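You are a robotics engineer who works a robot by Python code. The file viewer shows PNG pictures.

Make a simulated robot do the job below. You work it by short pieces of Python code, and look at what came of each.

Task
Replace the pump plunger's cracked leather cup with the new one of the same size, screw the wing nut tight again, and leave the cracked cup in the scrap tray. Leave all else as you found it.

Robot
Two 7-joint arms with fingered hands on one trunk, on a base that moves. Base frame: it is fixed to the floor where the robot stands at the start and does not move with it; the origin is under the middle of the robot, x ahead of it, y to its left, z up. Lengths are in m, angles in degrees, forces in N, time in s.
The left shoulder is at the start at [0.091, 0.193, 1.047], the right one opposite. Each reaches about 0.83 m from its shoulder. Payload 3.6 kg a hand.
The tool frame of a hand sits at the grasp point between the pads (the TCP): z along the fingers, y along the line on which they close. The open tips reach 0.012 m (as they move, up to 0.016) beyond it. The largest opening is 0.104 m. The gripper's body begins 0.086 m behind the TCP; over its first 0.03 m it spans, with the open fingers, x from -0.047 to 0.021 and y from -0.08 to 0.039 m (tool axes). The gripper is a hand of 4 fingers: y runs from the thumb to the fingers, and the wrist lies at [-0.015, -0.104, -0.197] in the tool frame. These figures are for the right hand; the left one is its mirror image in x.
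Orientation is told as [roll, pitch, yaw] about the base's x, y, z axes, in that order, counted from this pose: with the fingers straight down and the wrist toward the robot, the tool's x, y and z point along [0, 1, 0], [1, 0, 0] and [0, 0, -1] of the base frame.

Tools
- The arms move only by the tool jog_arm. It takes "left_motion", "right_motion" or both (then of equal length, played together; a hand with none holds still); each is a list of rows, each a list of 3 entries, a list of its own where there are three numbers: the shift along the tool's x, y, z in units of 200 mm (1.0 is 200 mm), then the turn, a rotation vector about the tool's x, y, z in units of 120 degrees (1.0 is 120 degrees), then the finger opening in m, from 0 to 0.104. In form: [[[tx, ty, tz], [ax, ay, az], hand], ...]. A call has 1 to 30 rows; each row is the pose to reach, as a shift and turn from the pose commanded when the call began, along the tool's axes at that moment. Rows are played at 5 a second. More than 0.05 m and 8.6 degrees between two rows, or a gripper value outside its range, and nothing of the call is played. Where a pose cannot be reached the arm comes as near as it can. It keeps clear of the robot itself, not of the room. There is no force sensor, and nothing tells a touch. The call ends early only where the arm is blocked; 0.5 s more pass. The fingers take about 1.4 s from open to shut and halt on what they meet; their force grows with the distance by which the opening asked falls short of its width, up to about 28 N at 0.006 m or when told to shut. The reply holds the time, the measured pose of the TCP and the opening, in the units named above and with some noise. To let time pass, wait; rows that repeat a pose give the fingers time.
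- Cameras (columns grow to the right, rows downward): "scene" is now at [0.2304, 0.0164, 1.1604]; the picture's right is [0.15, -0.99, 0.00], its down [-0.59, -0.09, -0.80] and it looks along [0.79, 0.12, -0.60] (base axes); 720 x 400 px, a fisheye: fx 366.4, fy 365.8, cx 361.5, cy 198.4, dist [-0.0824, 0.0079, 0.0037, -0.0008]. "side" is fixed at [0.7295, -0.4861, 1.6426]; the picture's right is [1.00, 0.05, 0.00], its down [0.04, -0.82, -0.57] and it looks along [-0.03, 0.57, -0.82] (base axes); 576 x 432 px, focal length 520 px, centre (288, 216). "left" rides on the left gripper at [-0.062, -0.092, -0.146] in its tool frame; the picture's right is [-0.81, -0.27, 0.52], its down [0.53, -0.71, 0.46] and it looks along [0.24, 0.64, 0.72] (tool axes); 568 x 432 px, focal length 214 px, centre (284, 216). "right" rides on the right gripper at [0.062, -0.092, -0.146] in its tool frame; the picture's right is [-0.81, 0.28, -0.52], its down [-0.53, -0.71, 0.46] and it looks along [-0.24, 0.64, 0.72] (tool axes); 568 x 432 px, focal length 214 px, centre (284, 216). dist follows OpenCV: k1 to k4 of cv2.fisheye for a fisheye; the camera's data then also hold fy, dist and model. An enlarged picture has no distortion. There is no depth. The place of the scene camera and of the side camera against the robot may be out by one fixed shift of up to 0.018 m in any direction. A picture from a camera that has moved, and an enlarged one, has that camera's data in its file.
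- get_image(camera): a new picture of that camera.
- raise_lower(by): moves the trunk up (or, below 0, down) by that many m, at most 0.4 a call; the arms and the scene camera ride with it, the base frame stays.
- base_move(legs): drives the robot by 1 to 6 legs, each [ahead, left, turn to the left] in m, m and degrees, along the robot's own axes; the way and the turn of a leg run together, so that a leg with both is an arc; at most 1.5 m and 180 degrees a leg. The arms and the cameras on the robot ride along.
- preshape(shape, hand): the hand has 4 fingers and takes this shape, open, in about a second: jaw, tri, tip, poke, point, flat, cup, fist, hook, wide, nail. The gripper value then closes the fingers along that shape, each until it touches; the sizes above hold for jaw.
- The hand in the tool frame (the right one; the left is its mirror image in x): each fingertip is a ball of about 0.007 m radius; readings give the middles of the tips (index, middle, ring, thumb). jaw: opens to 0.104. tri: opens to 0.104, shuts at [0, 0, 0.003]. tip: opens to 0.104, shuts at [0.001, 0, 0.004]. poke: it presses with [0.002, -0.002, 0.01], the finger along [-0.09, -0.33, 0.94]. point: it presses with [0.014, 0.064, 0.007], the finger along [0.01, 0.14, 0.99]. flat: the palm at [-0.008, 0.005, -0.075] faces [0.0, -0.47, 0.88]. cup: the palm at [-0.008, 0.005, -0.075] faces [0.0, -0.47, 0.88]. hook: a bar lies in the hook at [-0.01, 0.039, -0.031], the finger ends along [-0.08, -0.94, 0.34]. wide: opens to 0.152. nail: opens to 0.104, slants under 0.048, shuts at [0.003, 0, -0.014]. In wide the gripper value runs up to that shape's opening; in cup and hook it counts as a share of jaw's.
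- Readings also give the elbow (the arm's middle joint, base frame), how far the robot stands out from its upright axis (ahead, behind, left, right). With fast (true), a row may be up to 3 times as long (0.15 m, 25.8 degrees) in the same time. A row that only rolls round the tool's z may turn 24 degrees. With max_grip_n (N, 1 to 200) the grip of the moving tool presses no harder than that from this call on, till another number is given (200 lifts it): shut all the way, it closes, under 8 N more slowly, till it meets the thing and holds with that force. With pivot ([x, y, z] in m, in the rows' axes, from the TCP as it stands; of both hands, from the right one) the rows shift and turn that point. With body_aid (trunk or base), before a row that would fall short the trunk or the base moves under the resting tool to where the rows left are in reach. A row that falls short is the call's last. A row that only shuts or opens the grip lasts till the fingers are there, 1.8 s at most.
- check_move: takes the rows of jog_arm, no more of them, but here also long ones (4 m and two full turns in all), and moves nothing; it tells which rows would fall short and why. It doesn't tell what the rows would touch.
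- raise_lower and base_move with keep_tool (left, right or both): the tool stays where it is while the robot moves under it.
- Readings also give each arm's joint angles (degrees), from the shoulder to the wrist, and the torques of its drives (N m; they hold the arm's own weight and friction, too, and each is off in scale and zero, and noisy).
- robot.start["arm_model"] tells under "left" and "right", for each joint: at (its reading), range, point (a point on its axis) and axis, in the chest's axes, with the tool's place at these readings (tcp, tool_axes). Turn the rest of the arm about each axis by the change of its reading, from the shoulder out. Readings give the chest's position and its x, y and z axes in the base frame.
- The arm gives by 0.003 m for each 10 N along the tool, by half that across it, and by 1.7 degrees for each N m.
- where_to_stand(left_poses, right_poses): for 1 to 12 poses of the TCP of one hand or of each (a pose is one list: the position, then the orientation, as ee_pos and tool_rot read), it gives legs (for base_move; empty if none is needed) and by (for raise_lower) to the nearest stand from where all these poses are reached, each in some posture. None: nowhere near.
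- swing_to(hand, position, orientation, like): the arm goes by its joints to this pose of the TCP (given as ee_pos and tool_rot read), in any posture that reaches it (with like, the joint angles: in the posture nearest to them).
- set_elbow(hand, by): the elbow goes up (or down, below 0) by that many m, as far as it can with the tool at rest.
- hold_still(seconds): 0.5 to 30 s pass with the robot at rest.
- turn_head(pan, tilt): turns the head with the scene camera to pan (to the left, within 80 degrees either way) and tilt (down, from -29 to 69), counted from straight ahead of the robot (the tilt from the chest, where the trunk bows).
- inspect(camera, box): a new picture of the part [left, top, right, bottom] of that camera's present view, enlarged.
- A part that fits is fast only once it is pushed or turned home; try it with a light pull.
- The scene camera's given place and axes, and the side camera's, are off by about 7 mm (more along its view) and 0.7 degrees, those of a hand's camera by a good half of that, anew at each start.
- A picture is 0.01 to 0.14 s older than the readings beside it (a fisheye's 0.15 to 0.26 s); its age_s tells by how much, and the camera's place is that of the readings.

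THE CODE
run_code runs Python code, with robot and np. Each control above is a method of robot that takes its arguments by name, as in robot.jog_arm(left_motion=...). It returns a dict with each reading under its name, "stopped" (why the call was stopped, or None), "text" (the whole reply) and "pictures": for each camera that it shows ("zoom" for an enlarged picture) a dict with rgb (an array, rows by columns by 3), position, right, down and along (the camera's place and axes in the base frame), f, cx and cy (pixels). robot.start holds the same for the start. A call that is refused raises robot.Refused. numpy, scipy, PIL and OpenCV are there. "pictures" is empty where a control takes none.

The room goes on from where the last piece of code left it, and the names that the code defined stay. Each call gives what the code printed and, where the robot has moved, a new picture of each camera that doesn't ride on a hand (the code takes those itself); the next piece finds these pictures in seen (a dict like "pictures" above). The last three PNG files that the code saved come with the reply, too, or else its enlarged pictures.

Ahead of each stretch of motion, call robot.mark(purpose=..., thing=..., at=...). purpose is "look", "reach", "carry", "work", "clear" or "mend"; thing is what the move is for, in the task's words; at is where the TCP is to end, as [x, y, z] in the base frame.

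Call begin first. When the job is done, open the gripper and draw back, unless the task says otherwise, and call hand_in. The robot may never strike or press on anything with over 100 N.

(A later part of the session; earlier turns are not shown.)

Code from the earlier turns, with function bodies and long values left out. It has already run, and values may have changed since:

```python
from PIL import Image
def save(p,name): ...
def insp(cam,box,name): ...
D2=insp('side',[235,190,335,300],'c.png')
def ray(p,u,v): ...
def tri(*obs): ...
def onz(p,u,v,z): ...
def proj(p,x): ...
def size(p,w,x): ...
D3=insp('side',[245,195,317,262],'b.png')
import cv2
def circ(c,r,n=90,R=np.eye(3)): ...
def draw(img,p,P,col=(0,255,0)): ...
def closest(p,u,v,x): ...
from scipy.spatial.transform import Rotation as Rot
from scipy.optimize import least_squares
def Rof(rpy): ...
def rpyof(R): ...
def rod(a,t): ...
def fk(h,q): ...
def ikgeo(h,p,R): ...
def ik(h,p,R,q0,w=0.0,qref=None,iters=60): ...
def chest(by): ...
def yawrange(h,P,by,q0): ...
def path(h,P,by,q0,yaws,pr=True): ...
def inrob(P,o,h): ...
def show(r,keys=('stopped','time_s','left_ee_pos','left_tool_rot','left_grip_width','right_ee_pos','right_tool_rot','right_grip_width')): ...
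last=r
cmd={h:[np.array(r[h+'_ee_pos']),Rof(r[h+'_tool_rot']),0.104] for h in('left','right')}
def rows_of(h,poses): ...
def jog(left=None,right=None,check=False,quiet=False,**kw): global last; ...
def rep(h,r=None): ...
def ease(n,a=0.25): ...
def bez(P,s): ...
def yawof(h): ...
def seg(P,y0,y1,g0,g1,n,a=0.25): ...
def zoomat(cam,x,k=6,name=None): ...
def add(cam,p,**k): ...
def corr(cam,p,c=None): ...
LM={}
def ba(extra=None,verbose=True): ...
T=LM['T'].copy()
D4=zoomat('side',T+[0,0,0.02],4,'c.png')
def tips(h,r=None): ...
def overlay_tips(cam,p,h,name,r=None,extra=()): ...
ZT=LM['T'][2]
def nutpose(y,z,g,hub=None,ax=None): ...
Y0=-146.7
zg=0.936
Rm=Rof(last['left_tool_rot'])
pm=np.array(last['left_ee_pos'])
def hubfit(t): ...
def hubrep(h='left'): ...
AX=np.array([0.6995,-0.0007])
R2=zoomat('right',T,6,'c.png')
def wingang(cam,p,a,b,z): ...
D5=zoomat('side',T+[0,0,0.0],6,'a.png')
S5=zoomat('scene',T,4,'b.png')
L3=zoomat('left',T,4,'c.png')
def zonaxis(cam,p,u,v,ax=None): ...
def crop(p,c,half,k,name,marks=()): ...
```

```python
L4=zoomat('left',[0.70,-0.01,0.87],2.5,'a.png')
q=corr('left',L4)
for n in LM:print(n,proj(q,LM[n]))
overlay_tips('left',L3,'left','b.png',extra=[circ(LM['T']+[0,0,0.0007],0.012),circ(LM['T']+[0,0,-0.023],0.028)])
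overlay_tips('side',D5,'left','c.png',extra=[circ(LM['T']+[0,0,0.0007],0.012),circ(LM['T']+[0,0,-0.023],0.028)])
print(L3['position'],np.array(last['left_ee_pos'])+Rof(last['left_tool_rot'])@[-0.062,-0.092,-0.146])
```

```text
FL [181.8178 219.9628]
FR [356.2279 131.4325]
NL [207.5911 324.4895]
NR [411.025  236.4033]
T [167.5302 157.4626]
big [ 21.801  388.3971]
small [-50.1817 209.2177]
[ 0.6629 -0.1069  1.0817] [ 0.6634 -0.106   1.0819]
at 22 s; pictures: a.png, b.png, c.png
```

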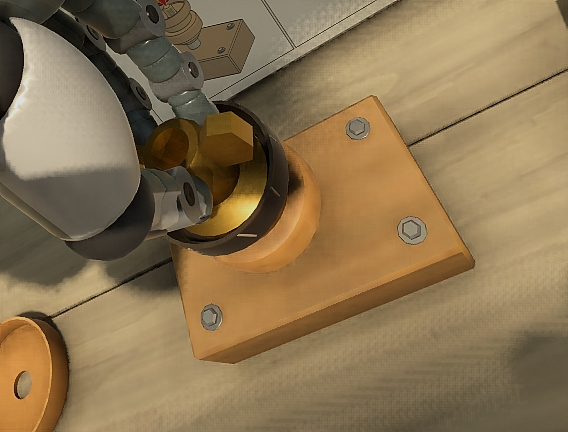

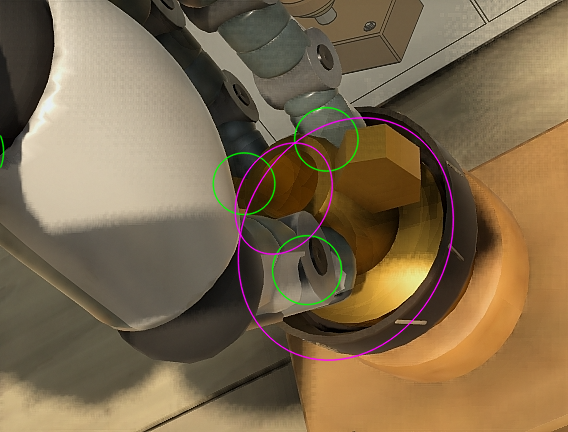

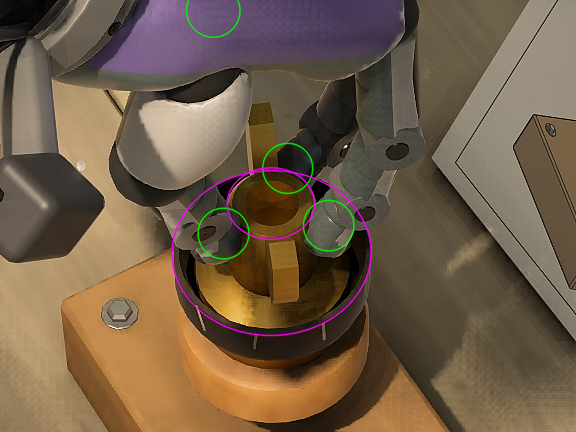

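```python
add('left',L4,FR=(357,128),NR=(412,229),NL=(210,316))
def shifted(p,dz):
    q=dict(p);q['position']=p['position']-np.array([0,0,dz]);return q
add('left',shifted(L3,0.0007),T=(289,179))
ba()
ex=[circ(LM['T']+[0,0,0.0007],0.012),circ(LM['T']+[0,0,-0.023],0.028)]
overlay_tips('left',L3,'left','b.png',extra=ex)
overlay_tips('side',D5,'left','c.png',extra=ex)
```

```text
scene [14.1 -5.6  6.4] [-0.03  0.11 -0.84]
side [ 5.9  5.3 -4.8] [0.   0.16 0.02]
left [ 1.3  3.  -4. ] [ 0.15  0.04 -0.31]
right [ 4.7 -0.5  3.1] [ 0.68 -0.04 -0.19]
FL [0.6939 0.0549 0.8422] [0.4 0.3 2. ]
FR [ 0.7493 -0.0286  0.8425] [0.4 0.4 2.1]
NL [0.6509 0.0261 0.8418] [0.4 0.4 1.8]
NR [ 0.706  -0.0574  0.843 ] [0.5 0.4 2. ]
T [ 0.7003 -0.0012  0.941 ] [0.3 0.3 1.8]
big [0.5802 0.1672 0.8008] [1.3 1.1 2.3]
small [0.6679 0.3158 0.8008] [1.  0.9 2.7]
rms 0.3466513574579789 []
at 22 s; pictures: b.png, c.png
```

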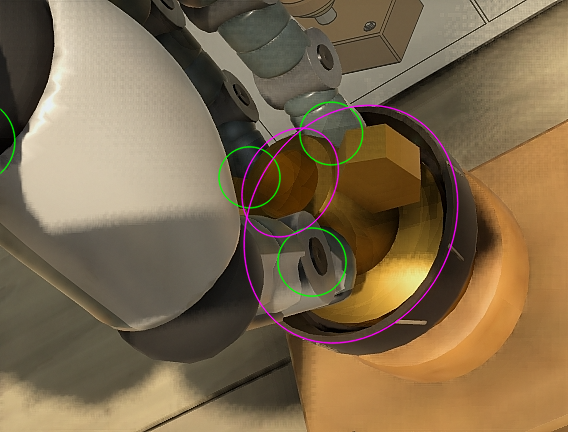

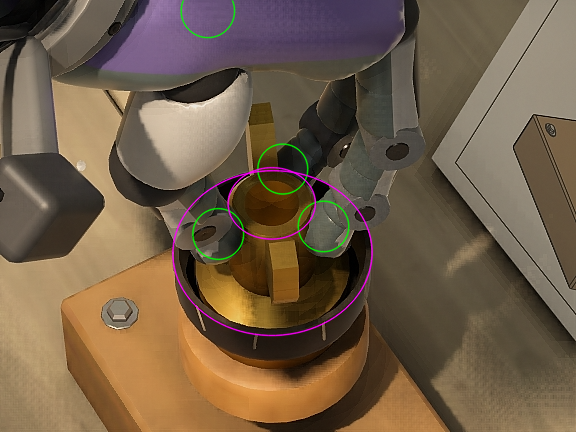

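```python
AX=np.array([0.7003,-0.0010]);HUB=np.array([0,-0.0013,0]);ZT=LM['T'][2]
def tryjog(fast_rows,slow_rows,**kw):
    try: return jog(fast_rows,**kw)
    except robot.Refused as e:
        print('refused:',e); return jog(slow_rows,**kw)
def back_rows(y0,y1,z0,z1,n=11,gopen=0.072):
    rows=[(cmd['left'][0],cmd['left'][1],gopen)]
    for s in ease(n,0.25):
        y=y0+(y1-y0)*s;rem=abs(y1-y)
        rows.append(nutpose(y,z0+(z1-z0)*s,gopen if rem>25 else 0.055))
    rows.append(nutpose(y1,z1,0.0));return rows
def back_rows_pure(y0,y1,z0,z1,gopen=0.072):
    p0=cmd['left'][0];sg=np.sign(y1-y0);rows=[(p0,cmd['left'][1],gopen)]
    ya=y1-sg*11;n=9
    w=np.array([10,19]+[23]*(n-3)+[16.]);ys=y0+(ya-y0)*np.cumsum(w)/w.sum()
    rows+=[(p0,Rof([0,0,y]),gopen) for y in ys]
    pe=nutpose(y1,z1,0)[0]
    rows+=[(p0+(pe-p0)*0.6,Rof([0,0,y1-sg*3]),0.058),(pe,Rof([0,0,y1]),0.045),(pe,Rof([0,0,y1]),0.0)]
    return rows
robot.mark(purpose='work',thing='wing nut',at=[float(AX[0]),float(AX[1]),0.938])
z=0.9368
r=tryjog(back_rows(36.3,-155,0.9375,z,12),back_rows_pure(36.3,-155,0.9375,z));hubrep()
D5=zoomat('side',T+[0,0,0.0],6,'a.png');S5=zoomat('scene',T,4,'b.png')
```

```text
left t 28.8 pos [0.6999, -0.0009, 0.937] err mm [0.8 0.6 0.2] rot [-0.1, -0.2, -154.9] cmd [   0.    0. -155.] grip 0.0134
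   tips [[-0.01, 0.0129, 0.0038], [0.0119, 0.0098, 0.0032], [0.025, -0.0073, -0.0611], [0.0002, -0.0173, 0.0025]] 
   q [110.1, -2.4, -88.2, 59.1, 118.6, -99.7, -105.9] tau [16.43, -2.05, 6.09, 1.58, 1.09, -0.66, 0.06]
   circle in tool [-0.8 -0.8] r 16.5 in base [0.7003 0.0001 0.937 ]
at 29 s; pictures: scene, side, a.png, b.png
```

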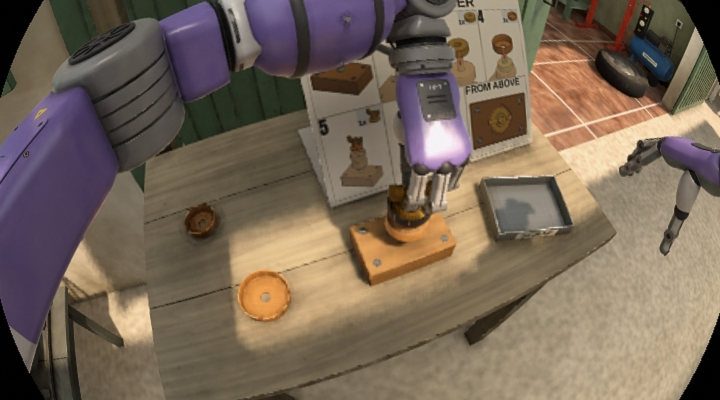

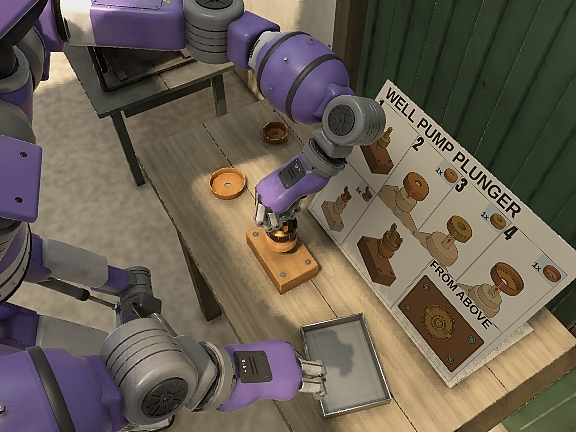

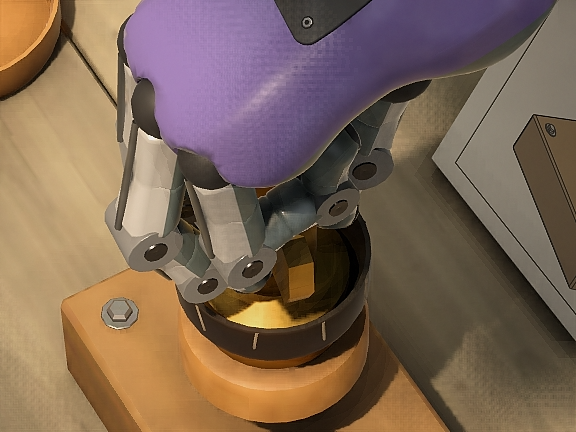

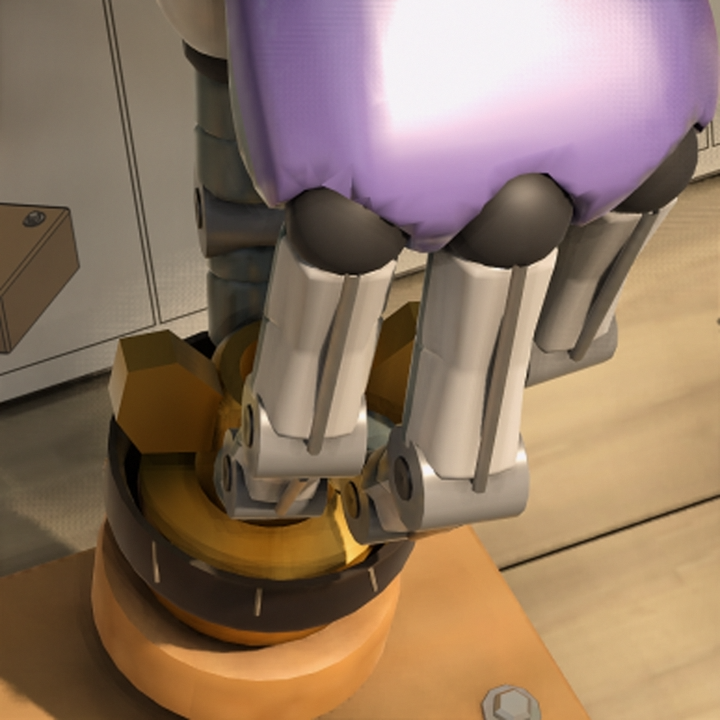

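```python
def stroke(y0,y1,z0,z1,n=16,pull=0.0):
    S=ease(n,0.25)
    return [nutpose(y0+(y1-y0)*s,z0+(z1-z0)*s+pull*np.clip((s-0.85)/0.15,0,1),0.0) for s in S]
r=jog(stroke(-155,33,z,z+0.001,pull=0.002));hubrep()
D5=zoomat('side',T+[0,0,0.0],6,'b.png');print(crop(D5,(272,200),110,4,'a.png'));L3=zoomat('left',T,4,'c.png')
```

```text
left t 32.5 pos [0.7019, 0.0012, 0.9388] err mm [ 0.5  1.5 -1. ] rot [-0.2, -0.2, 32.9] cmd [ 0.  0. 33.] grip 0.0113
   tips [[-0.0124, 0.0096, 0.0037], [0.0106, 0.012, 0.0038], [0.0251, -0.0032, -0.0659], [0.0033, -0.0171, 0.0017]] 
   q [115.6, 2.0, -98.0, 107.7, 55.2, -103.3, 122.2] tau [16.01, -2.41, 9.52, -0.08, -1.64, 0.68, 0.35]
   circle in tool [ 0.3 -0.9] r 16.5 in base [0.701  0.001  0.9388]
(162, 90)
at 33 s; pictures: scene, side, b.png, a.png, c.png
```

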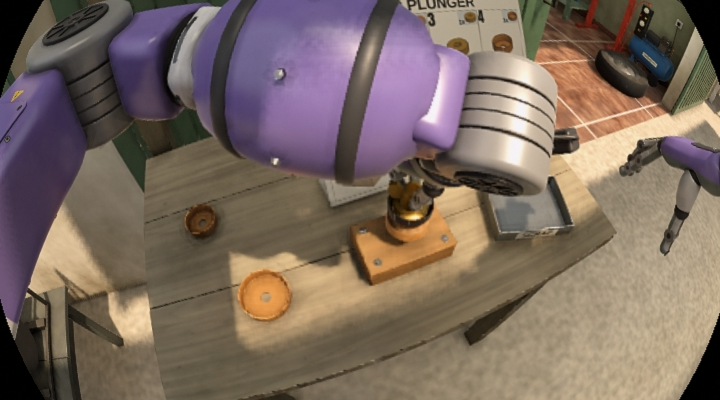

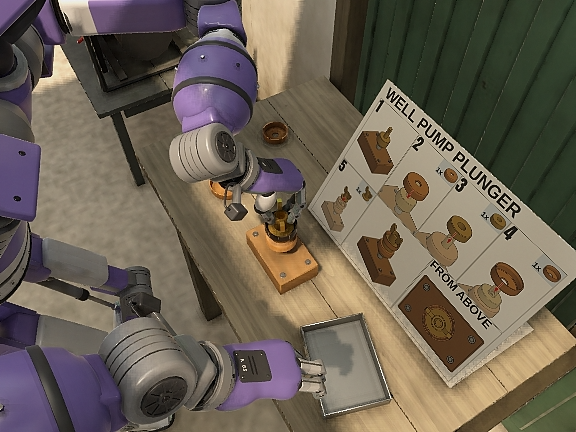

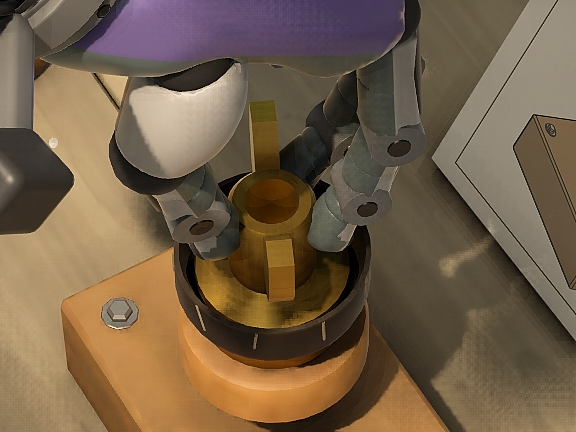

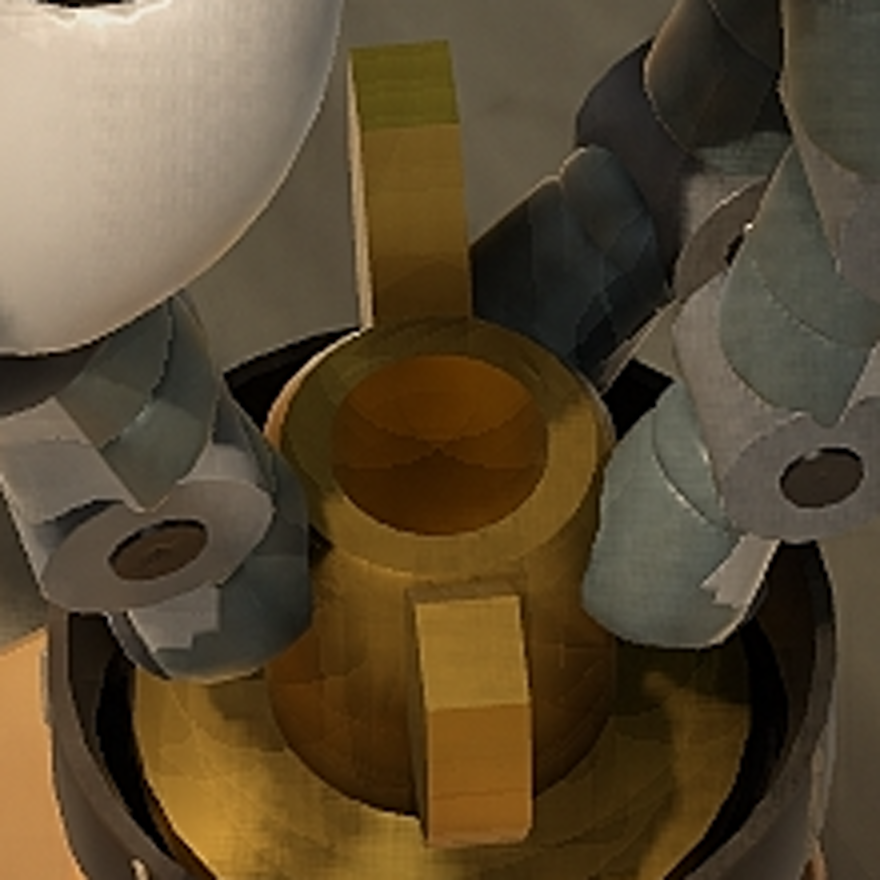

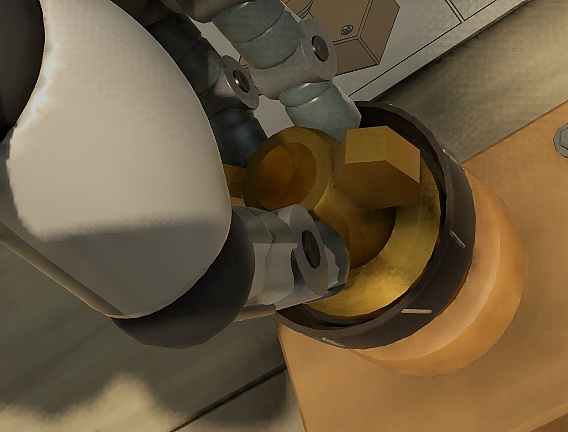

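```python
from scipy import ndimage as ndi
def edgefit(cam,p,c0,r,dxs,dzs,arc=(0,360),dys=(0,)):
    q=corr(cam,p);im=ndi.gaussian_filter(p['rgb'].astype(float),(0.7,0.7,0))
    t=np.radians(np.arange(arc[0],arc[1],4));u=np.stack([np.cos(t),np.sin(t),0*t],1)
    def pj(X):
        d=X-q['position'];z=d@q['along'];return np.stack([q['cy']+q['f']*(d@q['down'])/z-0.5,q['cx']+q['f']*(d@q['right'])/z-0.5])
    best=(-1,)
    for dx in dxs:
      for dy in dys:
        for dz in dzs:
            c=c0+np.array([dx,dy,dz]);a=pj(c+u*(r-0.0004));b=pj(c+u*(r+0.0004))
            d=np.stack([ndi.map_coordinates(im[...,k],a,order=1)-ndi.map_coordinates(im[...,k],b,order=1) for k in range(3)],1)
            s=np.minimum(np.linalg.norm(d,axis=1),35).mean()
            if s>best[0]:best=(s,dx,dy,dz)
    return round(best[0],1),np.round(np.array(best[1:])*1000,2)
def rise(p,zr=(-0.001,0.016)):
    return edgefit('side',p,LM['T'],0.0075,np.arange(-0.001,0.0015,0.00025),np.arange(zr[0],zr[1],0.0002))
print(rise(D3),rise(D4),rise(D5))
def cycle(z,name='a.png',y0=-155,y1=33):
    r=jog(back_rows(yawof('left'),y0,cmd['left'][0][2],z,12)+stroke(y0,y1,z,z+0.001,pull=0.0022));hubrep()
    p=zoomat('side',T,6);print('rise',rise(p));crop(p,(272,190),110,3,name);return p
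D6=cycle(0.9377)
```

```text
(np.float64(35.0), array([ 0. ,  0. , -0.8])) (np.float64(31.8), array([ 0. ,  0. , -0.4])) (np.float64(26.2), array([0.25, 0.  , 1.4 ]))
left t 42.4 pos [0.7005, -0.0008, 0.94] err mm [-0.9 -0.5 -0.9] rot [-0.4, -0.2, 32.8] cmd [ 0.  0. 33.] grip 0.0126
   tips [[-0.009, 0.0125, 0.0031], [0.0117, 0.0128, 0.0034], [0.0248, -0.0046, -0.0657], [-0.0006, -0.0158, 0.0017]] 
   q [118.5, 1.5, -100.1, 107.8, 57.7, -100.9, 124.0] tau [16.07, -0.19, 8.25, -0.44, -1.33, -0.15, 0.29]
   circle in tool [1.5 0.2] r 16.2 in base [0.6999 0.0006 0.94  ]
rise (np.float64(24.6), array([0.25, 0.  , 2.6 ]))
at 42 s; pictures: scene, side, a.png
```

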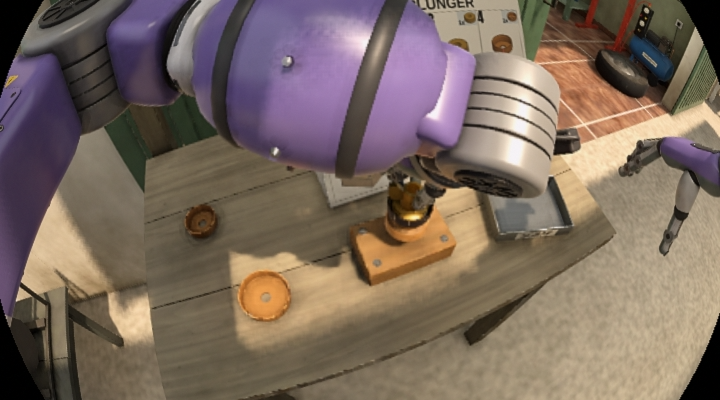

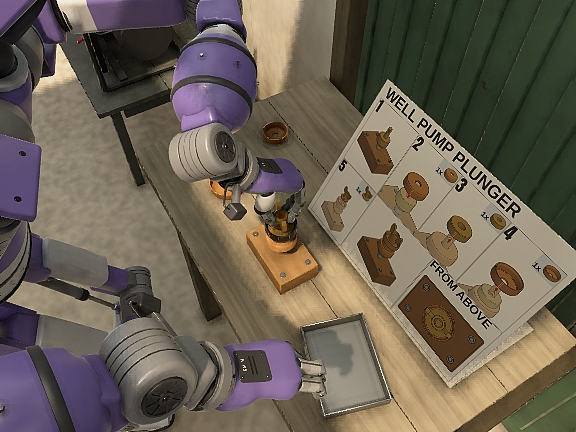

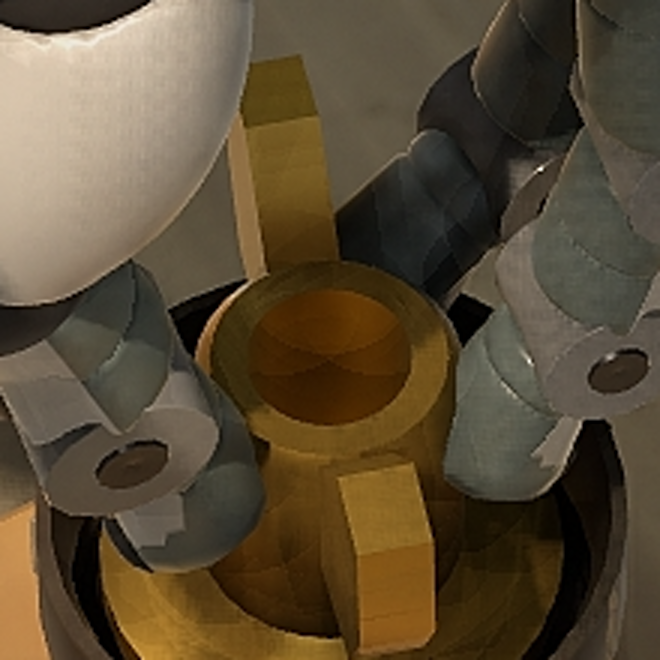

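```python
D6=cycle(0.9388)
```

```text
left t 52.0 pos [0.7004, 0.0005, 0.9414] err mm [-1.   0.8 -0.6] rot [0.2, -0.2, 32.9] cmd [ 0.  0. 33.] grip 0.0103
   tips [[-0.0103, 0.0104, 0.004], [0.0101, 0.012, 0.0036], [0.0249, -0.0044, -0.0639], [0.0014, -0.0171, 0.0032]] 
   q [118.7, 1.3, -100.1, 107.5, 57.9, -101.3, 123.6] tau [15.94, -0.85, 9.59, -0.58, -1.73, 0.08, 0.3]
   circle in tool [ 0.9 -1.1] r 16.0 in base [0.699  0.0006 0.9414]
rise (np.float64(26.3), array([0.25, 0.  , 3.6 ]))
at 52 s; pictures: scene, side, a.png
```

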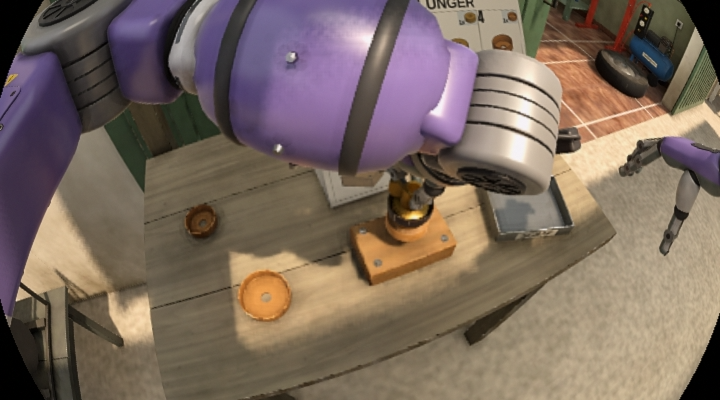

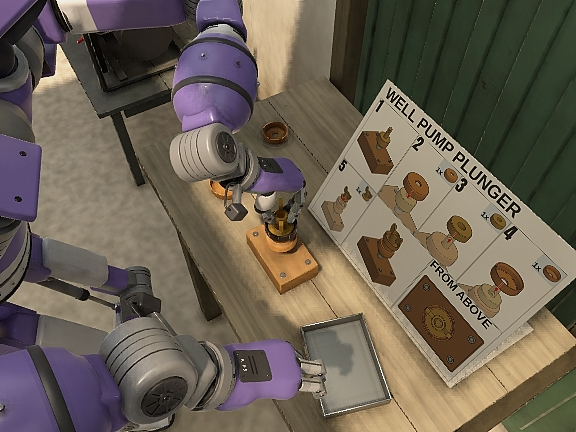

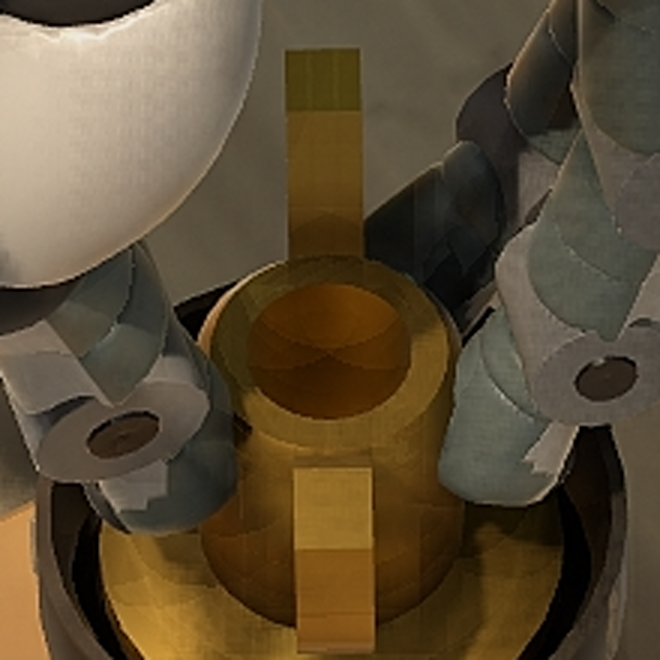

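```python
D6=cycle(0.9398)
```

```text
left t 61.7 pos [0.7003, -0.0001, 0.9416] err mm [-1.1  0.2 -1.4] rot [-0.2, 0.1, 32.7] cmd [ 0.  0. 33.] grip 0.0122
   tips [[-0.0082, 0.0147, 0.0039], [0.0107, 0.013, 0.0032], [0.0251, -0.0034, -0.0665], [0.0007, -0.0164, 0.0031]] 
   q [118.6, 1.5, -99.9, 107.7, 58.1, -101.0, 123.6] tau [15.73, 0.03, 8.9, -0.9, -1.68, -0.25, 0.32]
   circle in tool [0.  0.2] r 16.6 in base [0.7005 0.     0.9416]
rise (np.float64(24.4), array([0.25, 0.  , 4.6 ]))
at 62 s; pictures: scene, side, a.png
```

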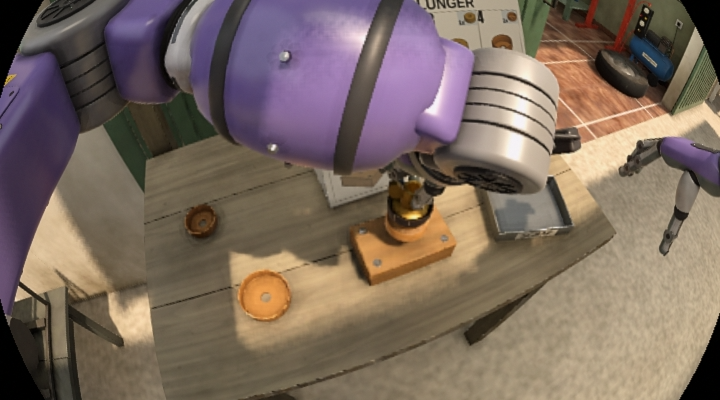

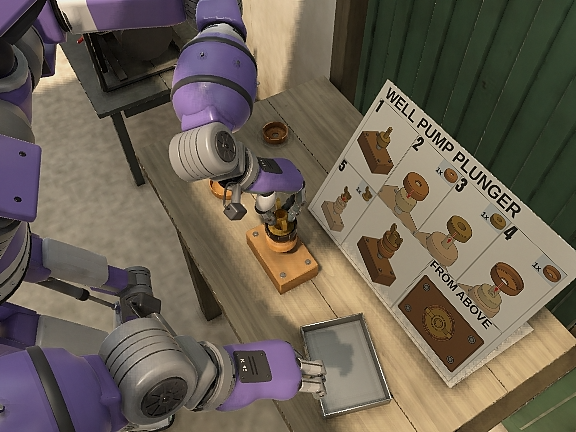

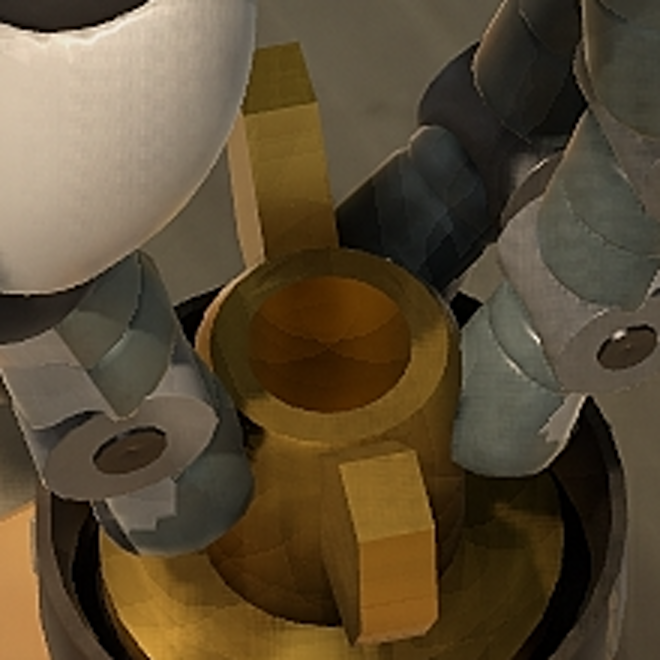

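```python
D6=cycle(0.9408)
```

```text
left t 71.2 pos [0.7023, -0.0017, 0.9421] err mm [ 0.9 -1.4 -1.9] rot [-0.4, -0.3, 32.7] cmd [ 0.  0. 33.] grip 0.0106
   tips [[-0.0133, 0.0063, 0.0018], [0.0115, 0.0119, 0.0035], [0.0254, -0.0049, -0.0658], [0.0028, -0.0167, 0.0019]] 
   q [118.7, 1.5, -100.0, 107.8, 57.7, -100.8, 123.8] tau [16.37, 0.92, 8.32, -0.49, -1.7, -0.8, 0.22]
   circle in tool [ 1.3 -0.6] r 16.2 in base [ 0.7011 -0.0009  0.9421]
rise (np.float64(25.1), array([0. , 0. , 5.6]))
at 71 s; pictures: scene, side, a.png
```

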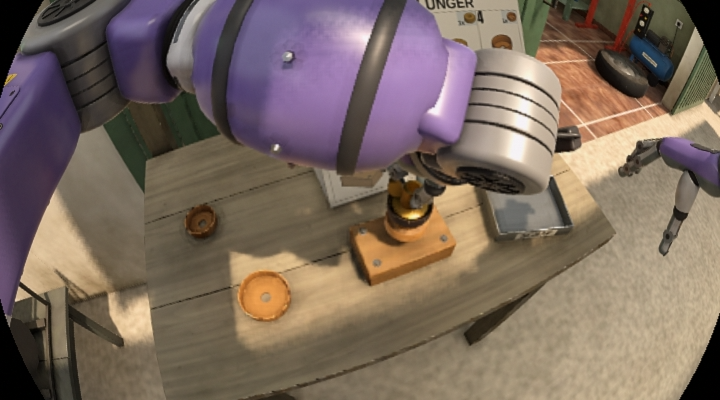

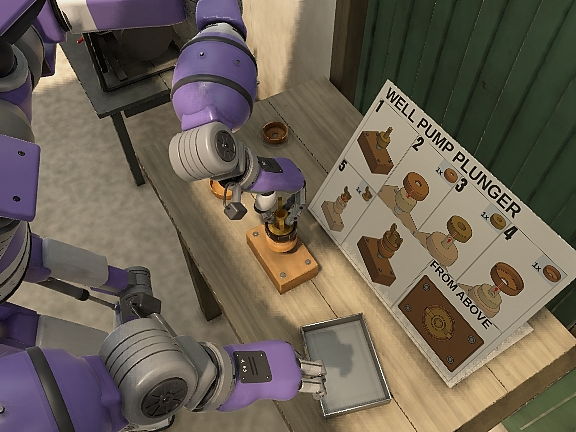

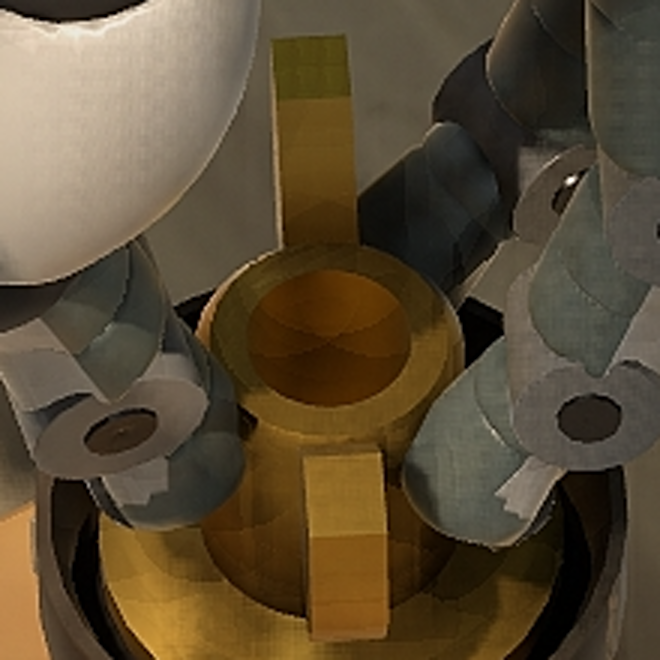

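```python
D6=cycle(0.9418)
```

```text
left t 81.1 pos [0.7002, 0.0016, 0.9432] err mm [-1.2  1.9 -1.8] rot [0.1, -0.3, 32.6] cmd [ 0.  0. 33.] grip 0.0122
   tips [[-0.0101, 0.012, 0.0033], [0.0086, 0.0126, 0.0046], [0.0252, -0.0043, -0.066], [-0.0002, -0.0173, 0.0025]] 
   q [118.8, 1.5, -100.0, 107.8, 58.0, -101.1, 123.4] tau [16.02, -0.28, 9.47, -0.82, -2.03, 0.03, 0.4]
   circle in tool [-0.3 -1. ] r 16.3 in base [0.6995 0.0008 0.9432]
rise (np.float64(25.9), array([0.25, 0.  , 6.6 ]))
at 81 s; pictures: scene, side, a.png
```

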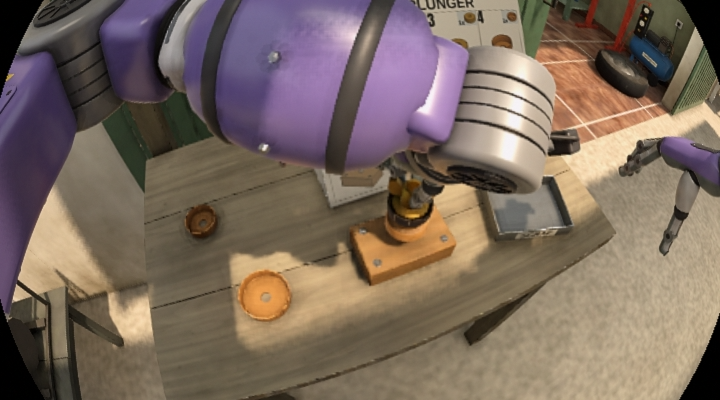

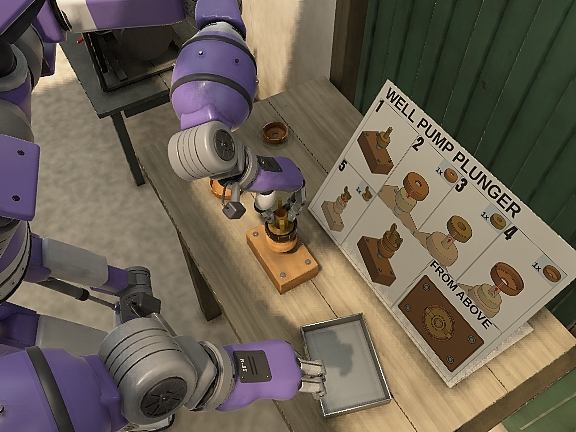

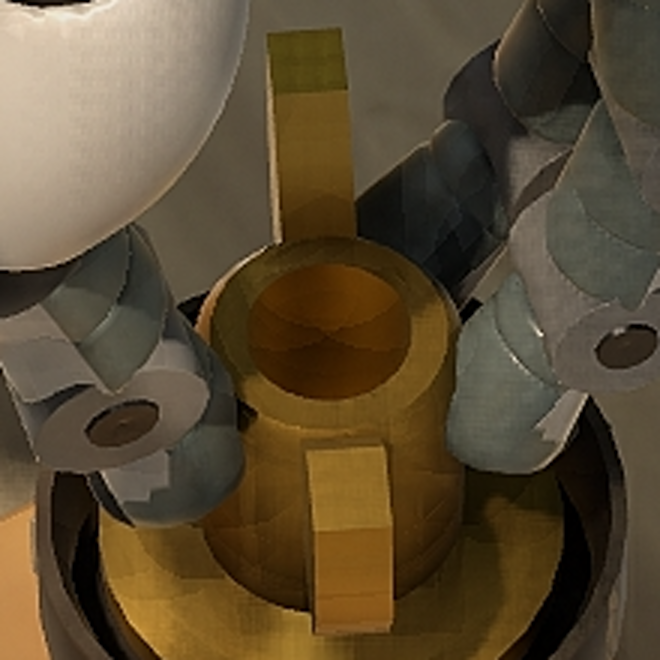

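```python
D6=cycle(0.9428)
```

```text
left t 90.7 pos [0.7005, 0.0003, 0.9439] err mm [-0.9  0.6 -2.1] rot [-0.3, 0.1, 32.8] cmd [ 0.  0. 33.] grip 0.0121
   tips [[-0.0093, 0.0123, 0.0041], [0.011, 0.0119, 0.0034], [0.0252, -0.0043, -0.066], [0.001, -0.0166, 0.0023]] 
   q [119.0, 1.6, -99.3, 107.8, 58.4, -101.3, 123.4] tau [15.79, -0.89, 8.88, -0.53, -1.36, 0.18, 0.3]
   circle in tool [ 0.6 -0.5] r 16.1 in base [0.6998 0.0006 0.9439]
rise (np.float64(24.3), array([0.25, 0.  , 7.6 ]))
at 91 s; pictures: scene, side, a.png
```

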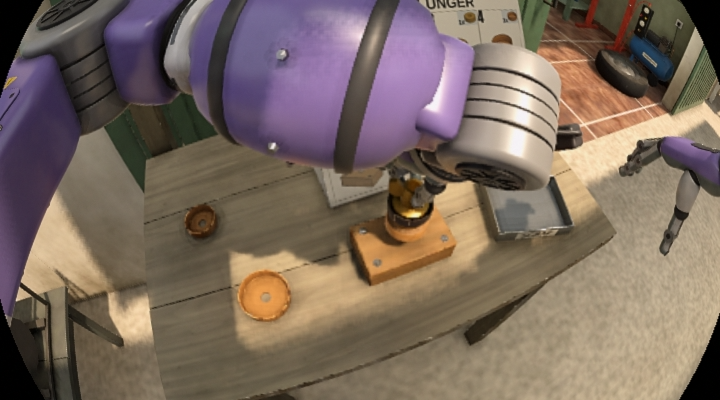

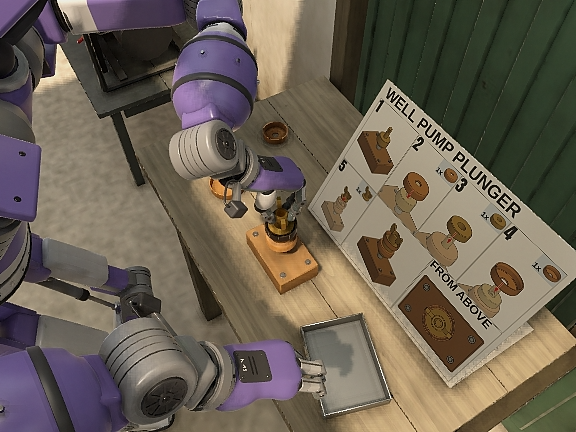

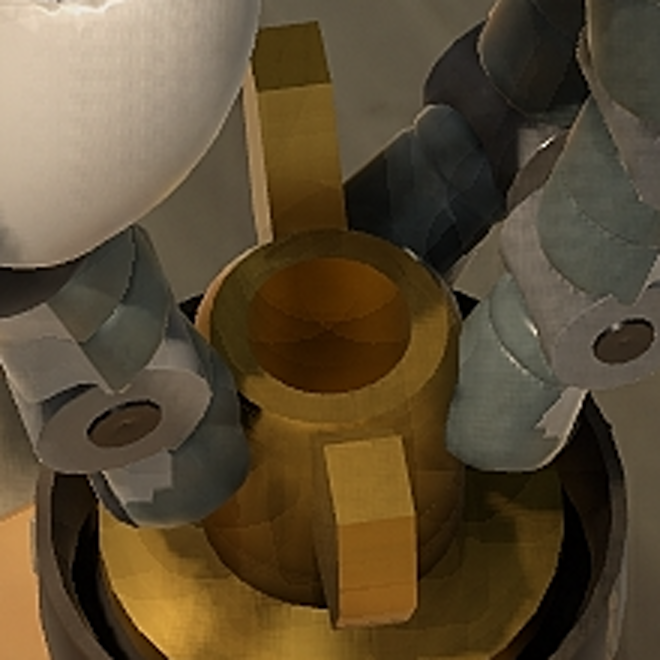

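```python
D6=cycle(0.9436)
```

```text
left t 100.3 pos [0.7013, -0.0001, 0.9465] err mm [-0.1  0.2 -0.3] rot [0.1, 0.0, 32.8] cmd [ 0.  0. 33.] grip 0.012
   tips [[-0.0104, 0.0121, 0.0038], [0.0109, 0.0135, 0.0036], [0.0253, -0.0043, -0.0649], [-0.0001, -0.0162, 0.0017]] 
   q [119.1, 1.5, -98.9, 107.4, 58.7, -101.8, 122.8] tau [15.06, -0.2, 8.04, -0.52, -1.06, -0.38, 0.12]
   circle in tool [1.1 0.3] r 16.5 in base [0.7009 0.0009 0.9465]
rise (np.float64(14.5), array([-1. ,  0. , 10.8]))
at 100 s; pictures: scene, side, a.png
```

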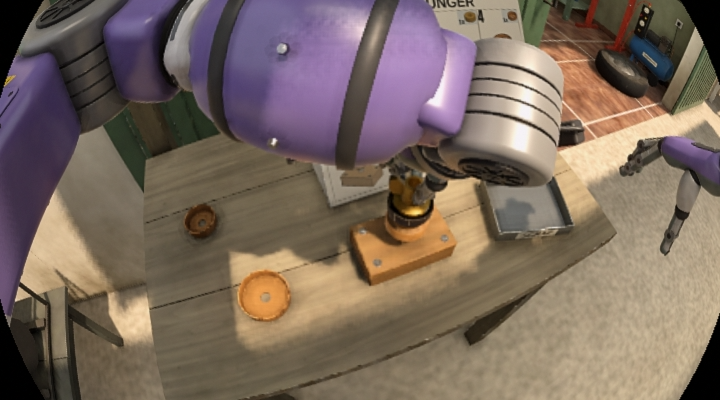

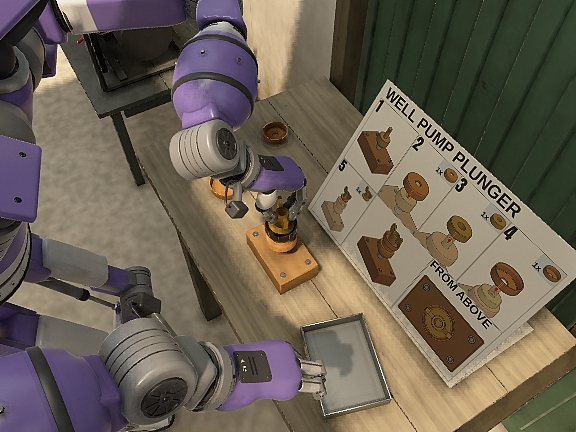

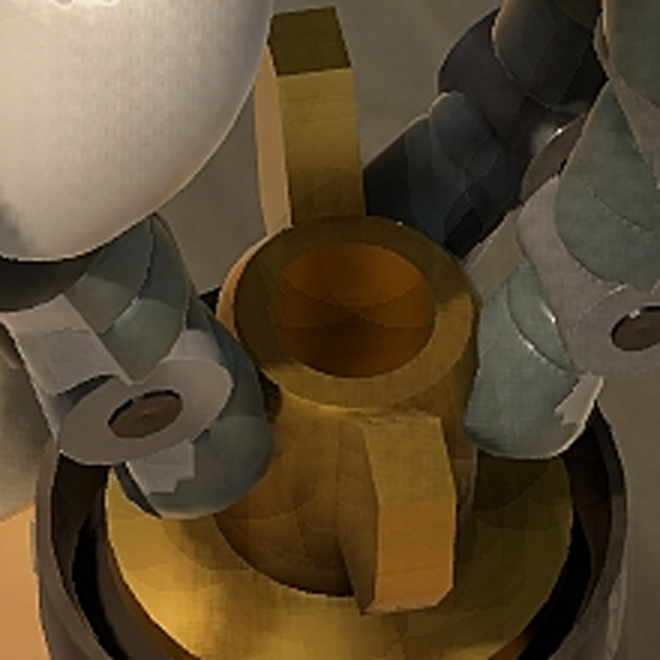

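```python
NUT_OFF=[cmd['left'][0].copy(),cmd['left'][1].copy()];Doff=D6
robot.mark(purpose='carry',thing='wing nut',at=[0.60,0.40,1.05])
p0=cmd['left'][0].copy()
r=jog([(p0+[0,0,dz],cmd['left'][1],0.0) for dz in(0.003,0.008,0.015,0.024,0.034,0.042,0.045)]);hubrep()
D7=zoomat('side',T+[0,0,0.01],5,'a.png');S7=zoomat('scene',T-[0,0,0.015],4,'b.png');R7=zoomat('right',T+[0,0,0.005],5,'c.png');L7=zoomat('left',T+[0,0,0.02],3);r7=last
```

```text
left t 102.2 pos [0.7017, 0.0, 0.9917] err mm [ 0.3  0.3 -0.1] rot [0.1, -0.2, 33.0] cmd [ 0.  0. 33.] grip 0.0075
   tips [[-0.0094, 0.006, 0.0035], [0.0091, 0.0202, 0.0075], [0.0249, -0.0038, -0.0663], [0.0093, -0.0095, 0.0002]] 
   q [124.9, 1.8, -96.2, 107.6, 64.9, -102.3, 121.5] tau [14.37, 1.22, 7.32, -0.47, -0.76, -0.53, 0.05]
   circle in tool [5.8 5.3] r 15.2 in base [0.703  0.0078 0.9917]
at 102 s; pictures: scene, side, a.png, b.png, c.png
```

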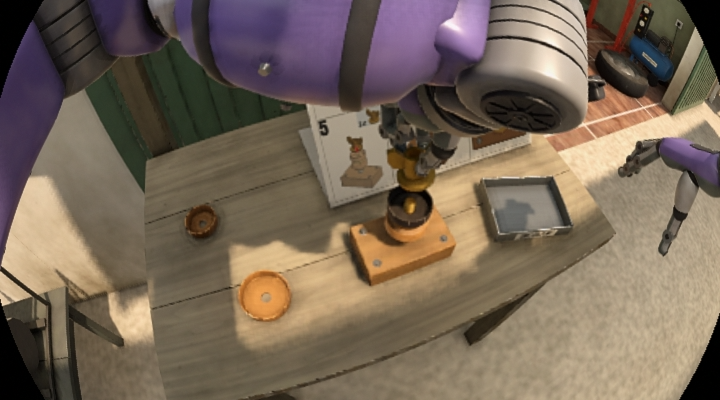

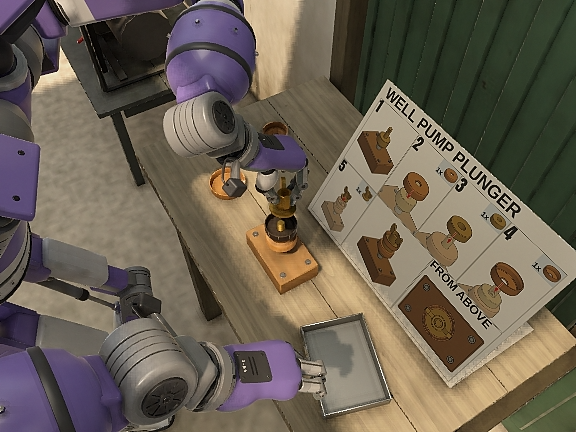

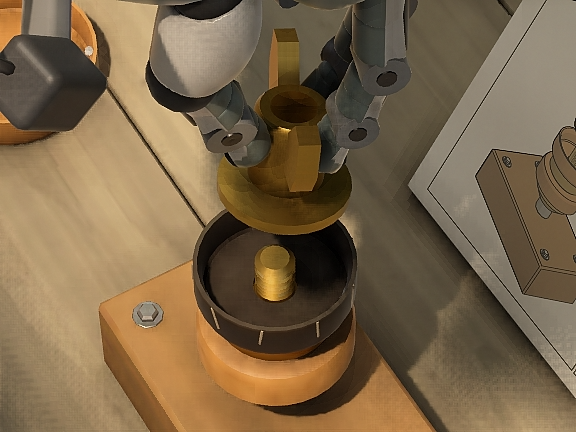

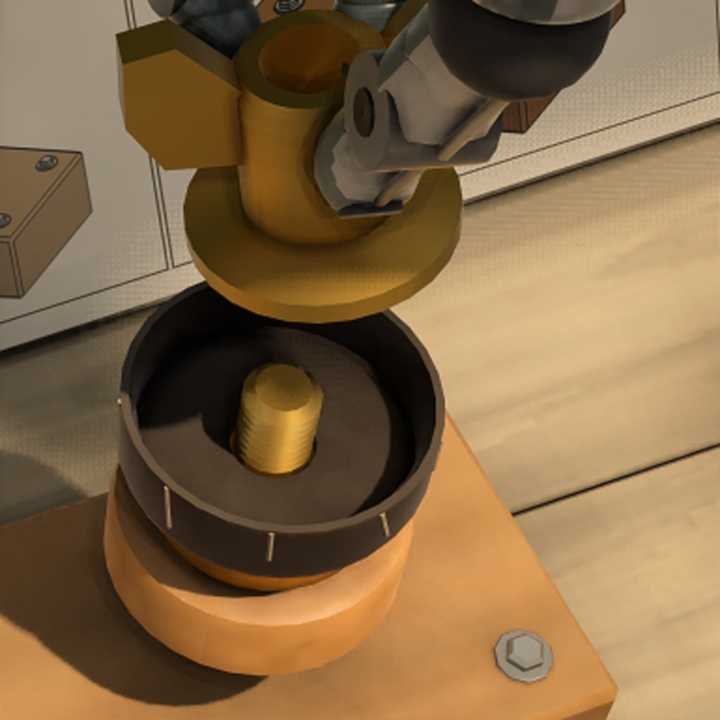

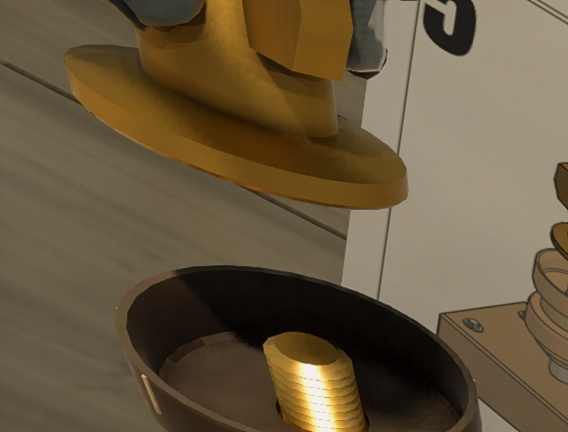

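```python
print('stud',tri((corr('side',D7),274,257),(corr('scene',S7),283,386),(corr('right',R7),306,349)))
print(zonaxis('side',D7,274,257),zonaxis('scene',S7,283,386),zonaxis('right',R7,306,349))
print('nut top',tri((corr('side',D7),293,104),(corr('scene',S7),309,55)))
def axR(tx,ty): return Rot.from_rotvec([tx,ty,0]).as_matrix()
def fitbody(x0,obs,free=(),dims=None,tiltprior=1.0):
    # obs: (cam,pic,(dz key or value, r),[(u,v),...]); body axis pose x,y,z,tx,ty
    dims=dict(dims or {})
    def val(k,dd): return dd[k] if isinstance(k,str) else k
    def res(x):
        dd=dict(dims);dd.update(zip(free,x[5:]));R=axR(x[3],x[4]);out=[]
        for cam,p,(dz,r),uvs in obs:
            q=corr(cam,p);c=x[:3]+R@[0,0,val(dz,dd)];sc=((c-q['position'])@q['along'])/q['f']*1000
            if r==0:
                out+=list((proj(q,c)-np.array(uvs[0]))*sc);continue
            P=circ(c,val(r,dd),361,R);d=P-q['position'];z=d@q['along']
            U=np.stack([q['cx']+q['f']*(d@q['right'])/z,q['cy']+q['f']*(d@q['down'])/z],1)
            for uv in uvs:
                i=np.argmin(np.linalg.norm(U[:-1]-uv,axis=1));tv=U[i+1]-U[i-1 if i else -2];nv=np.array([tv[1],-tv[0]])/np.linalg.norm(tv)
                out.append(float((np.array(uv)-U[i])@nv)*sc)
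        out+=list(x[3:5]*tiltprior)
        return np.array(out)
    s=least_squares(res,np.r_[x0,0,0,[dims[k] for k in free]],x_scale=[1e-3]*3+[.02]*2+[1e-3]*len(free),diff_step=None)
    dims.update(zip(free,s.x[5:]));R=axR(*s.x[3:5])
    print('pos',s.x[:3],'axis',R[:,2],'tilt deg',round(np.degrees(np.arccos(R[2,2])),1),'rms mm',round(np.sqrt((s.fun**2).mean()),2),{k:round(dims[k],4) for k in free})
    return s.x[:3],R,dims
def showbody(cam,p,c,R,circles,name):
    q=corr(cam,p);img=p['rgb'].copy()
    for dz,r in circles:draw(img,q,circ(c+R@[0,0,dz],r,90,R))
    save(img,name)
ND={'ft':-0.031,'fb':-0.035,'fr':0.022,'hb':-0.028}
obs=[('side',D7,(0,0),[(293,104)]),('scene',S7,(0,0),[(309,55)]),
('side',D7,('ft','fr'),[(217,176),(352,182),(285,226)]),('side',D7,('fb','fr'),[(285,235)]),
('scene',S7,('ft','fr'),[(185,205),(461,205),(315,305)]),('scene',S7,('fb','fr'),[(315,322)]),
('right',R7,('ft','fr'),[(66,55),(405,172),(236,162),(100,43)]),('right',R7,('fb','fr'),[(236,183),(380,209)]),
('scene',S7,('hb',0.012),[(315,245),(243,200)])]
c7,R7n,ND=fitbody([0.703,0.007,0.996],obs,free=('ft','fb','fr','hb'),dims=ND)
NC=[(0,.0075),(0,.011),(ND['hb'],.012),(ND['ft'],ND['fr']),(ND['fb'],ND['fr'])]
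showbody('side',D7,c7,R7n,NC,'a.png');showbody('scene',S7,c7,R7n,NC,'b.png');showbody('left',L7,c7,R7n,NC,'c.png')
```

```text
stud (array([ 0.7012, -0.001 ,  0.9206]), [0.0010916618237898606, 0.0008832521386231369, 0.001045900860136147])
(np.float64(0.9214635055184038), array([-0.2, -0. ])) (np.float64(0.9229768168833424), array([0. , 0.7])) (np.float64(0.9199650411223097), array([ 1.3, -0.5]))
nut top (array([0.7064, 0.0055, 0.9974]), [2.578554272982116e-05, 2.5785542729818035e-05])
pos [0.7065 0.0048 0.9978] axis [0.107  0.1656 0.9804] tilt deg 11.4 rms mm 0.55 {'ft': np.float64(-0.0313), 'fb': np.float64(-0.0357), 'fr': np.float64(0.022), 'hb': np.float64(-0.0278)}
at 102 s; pictures: a.png, b.png, c.png
```

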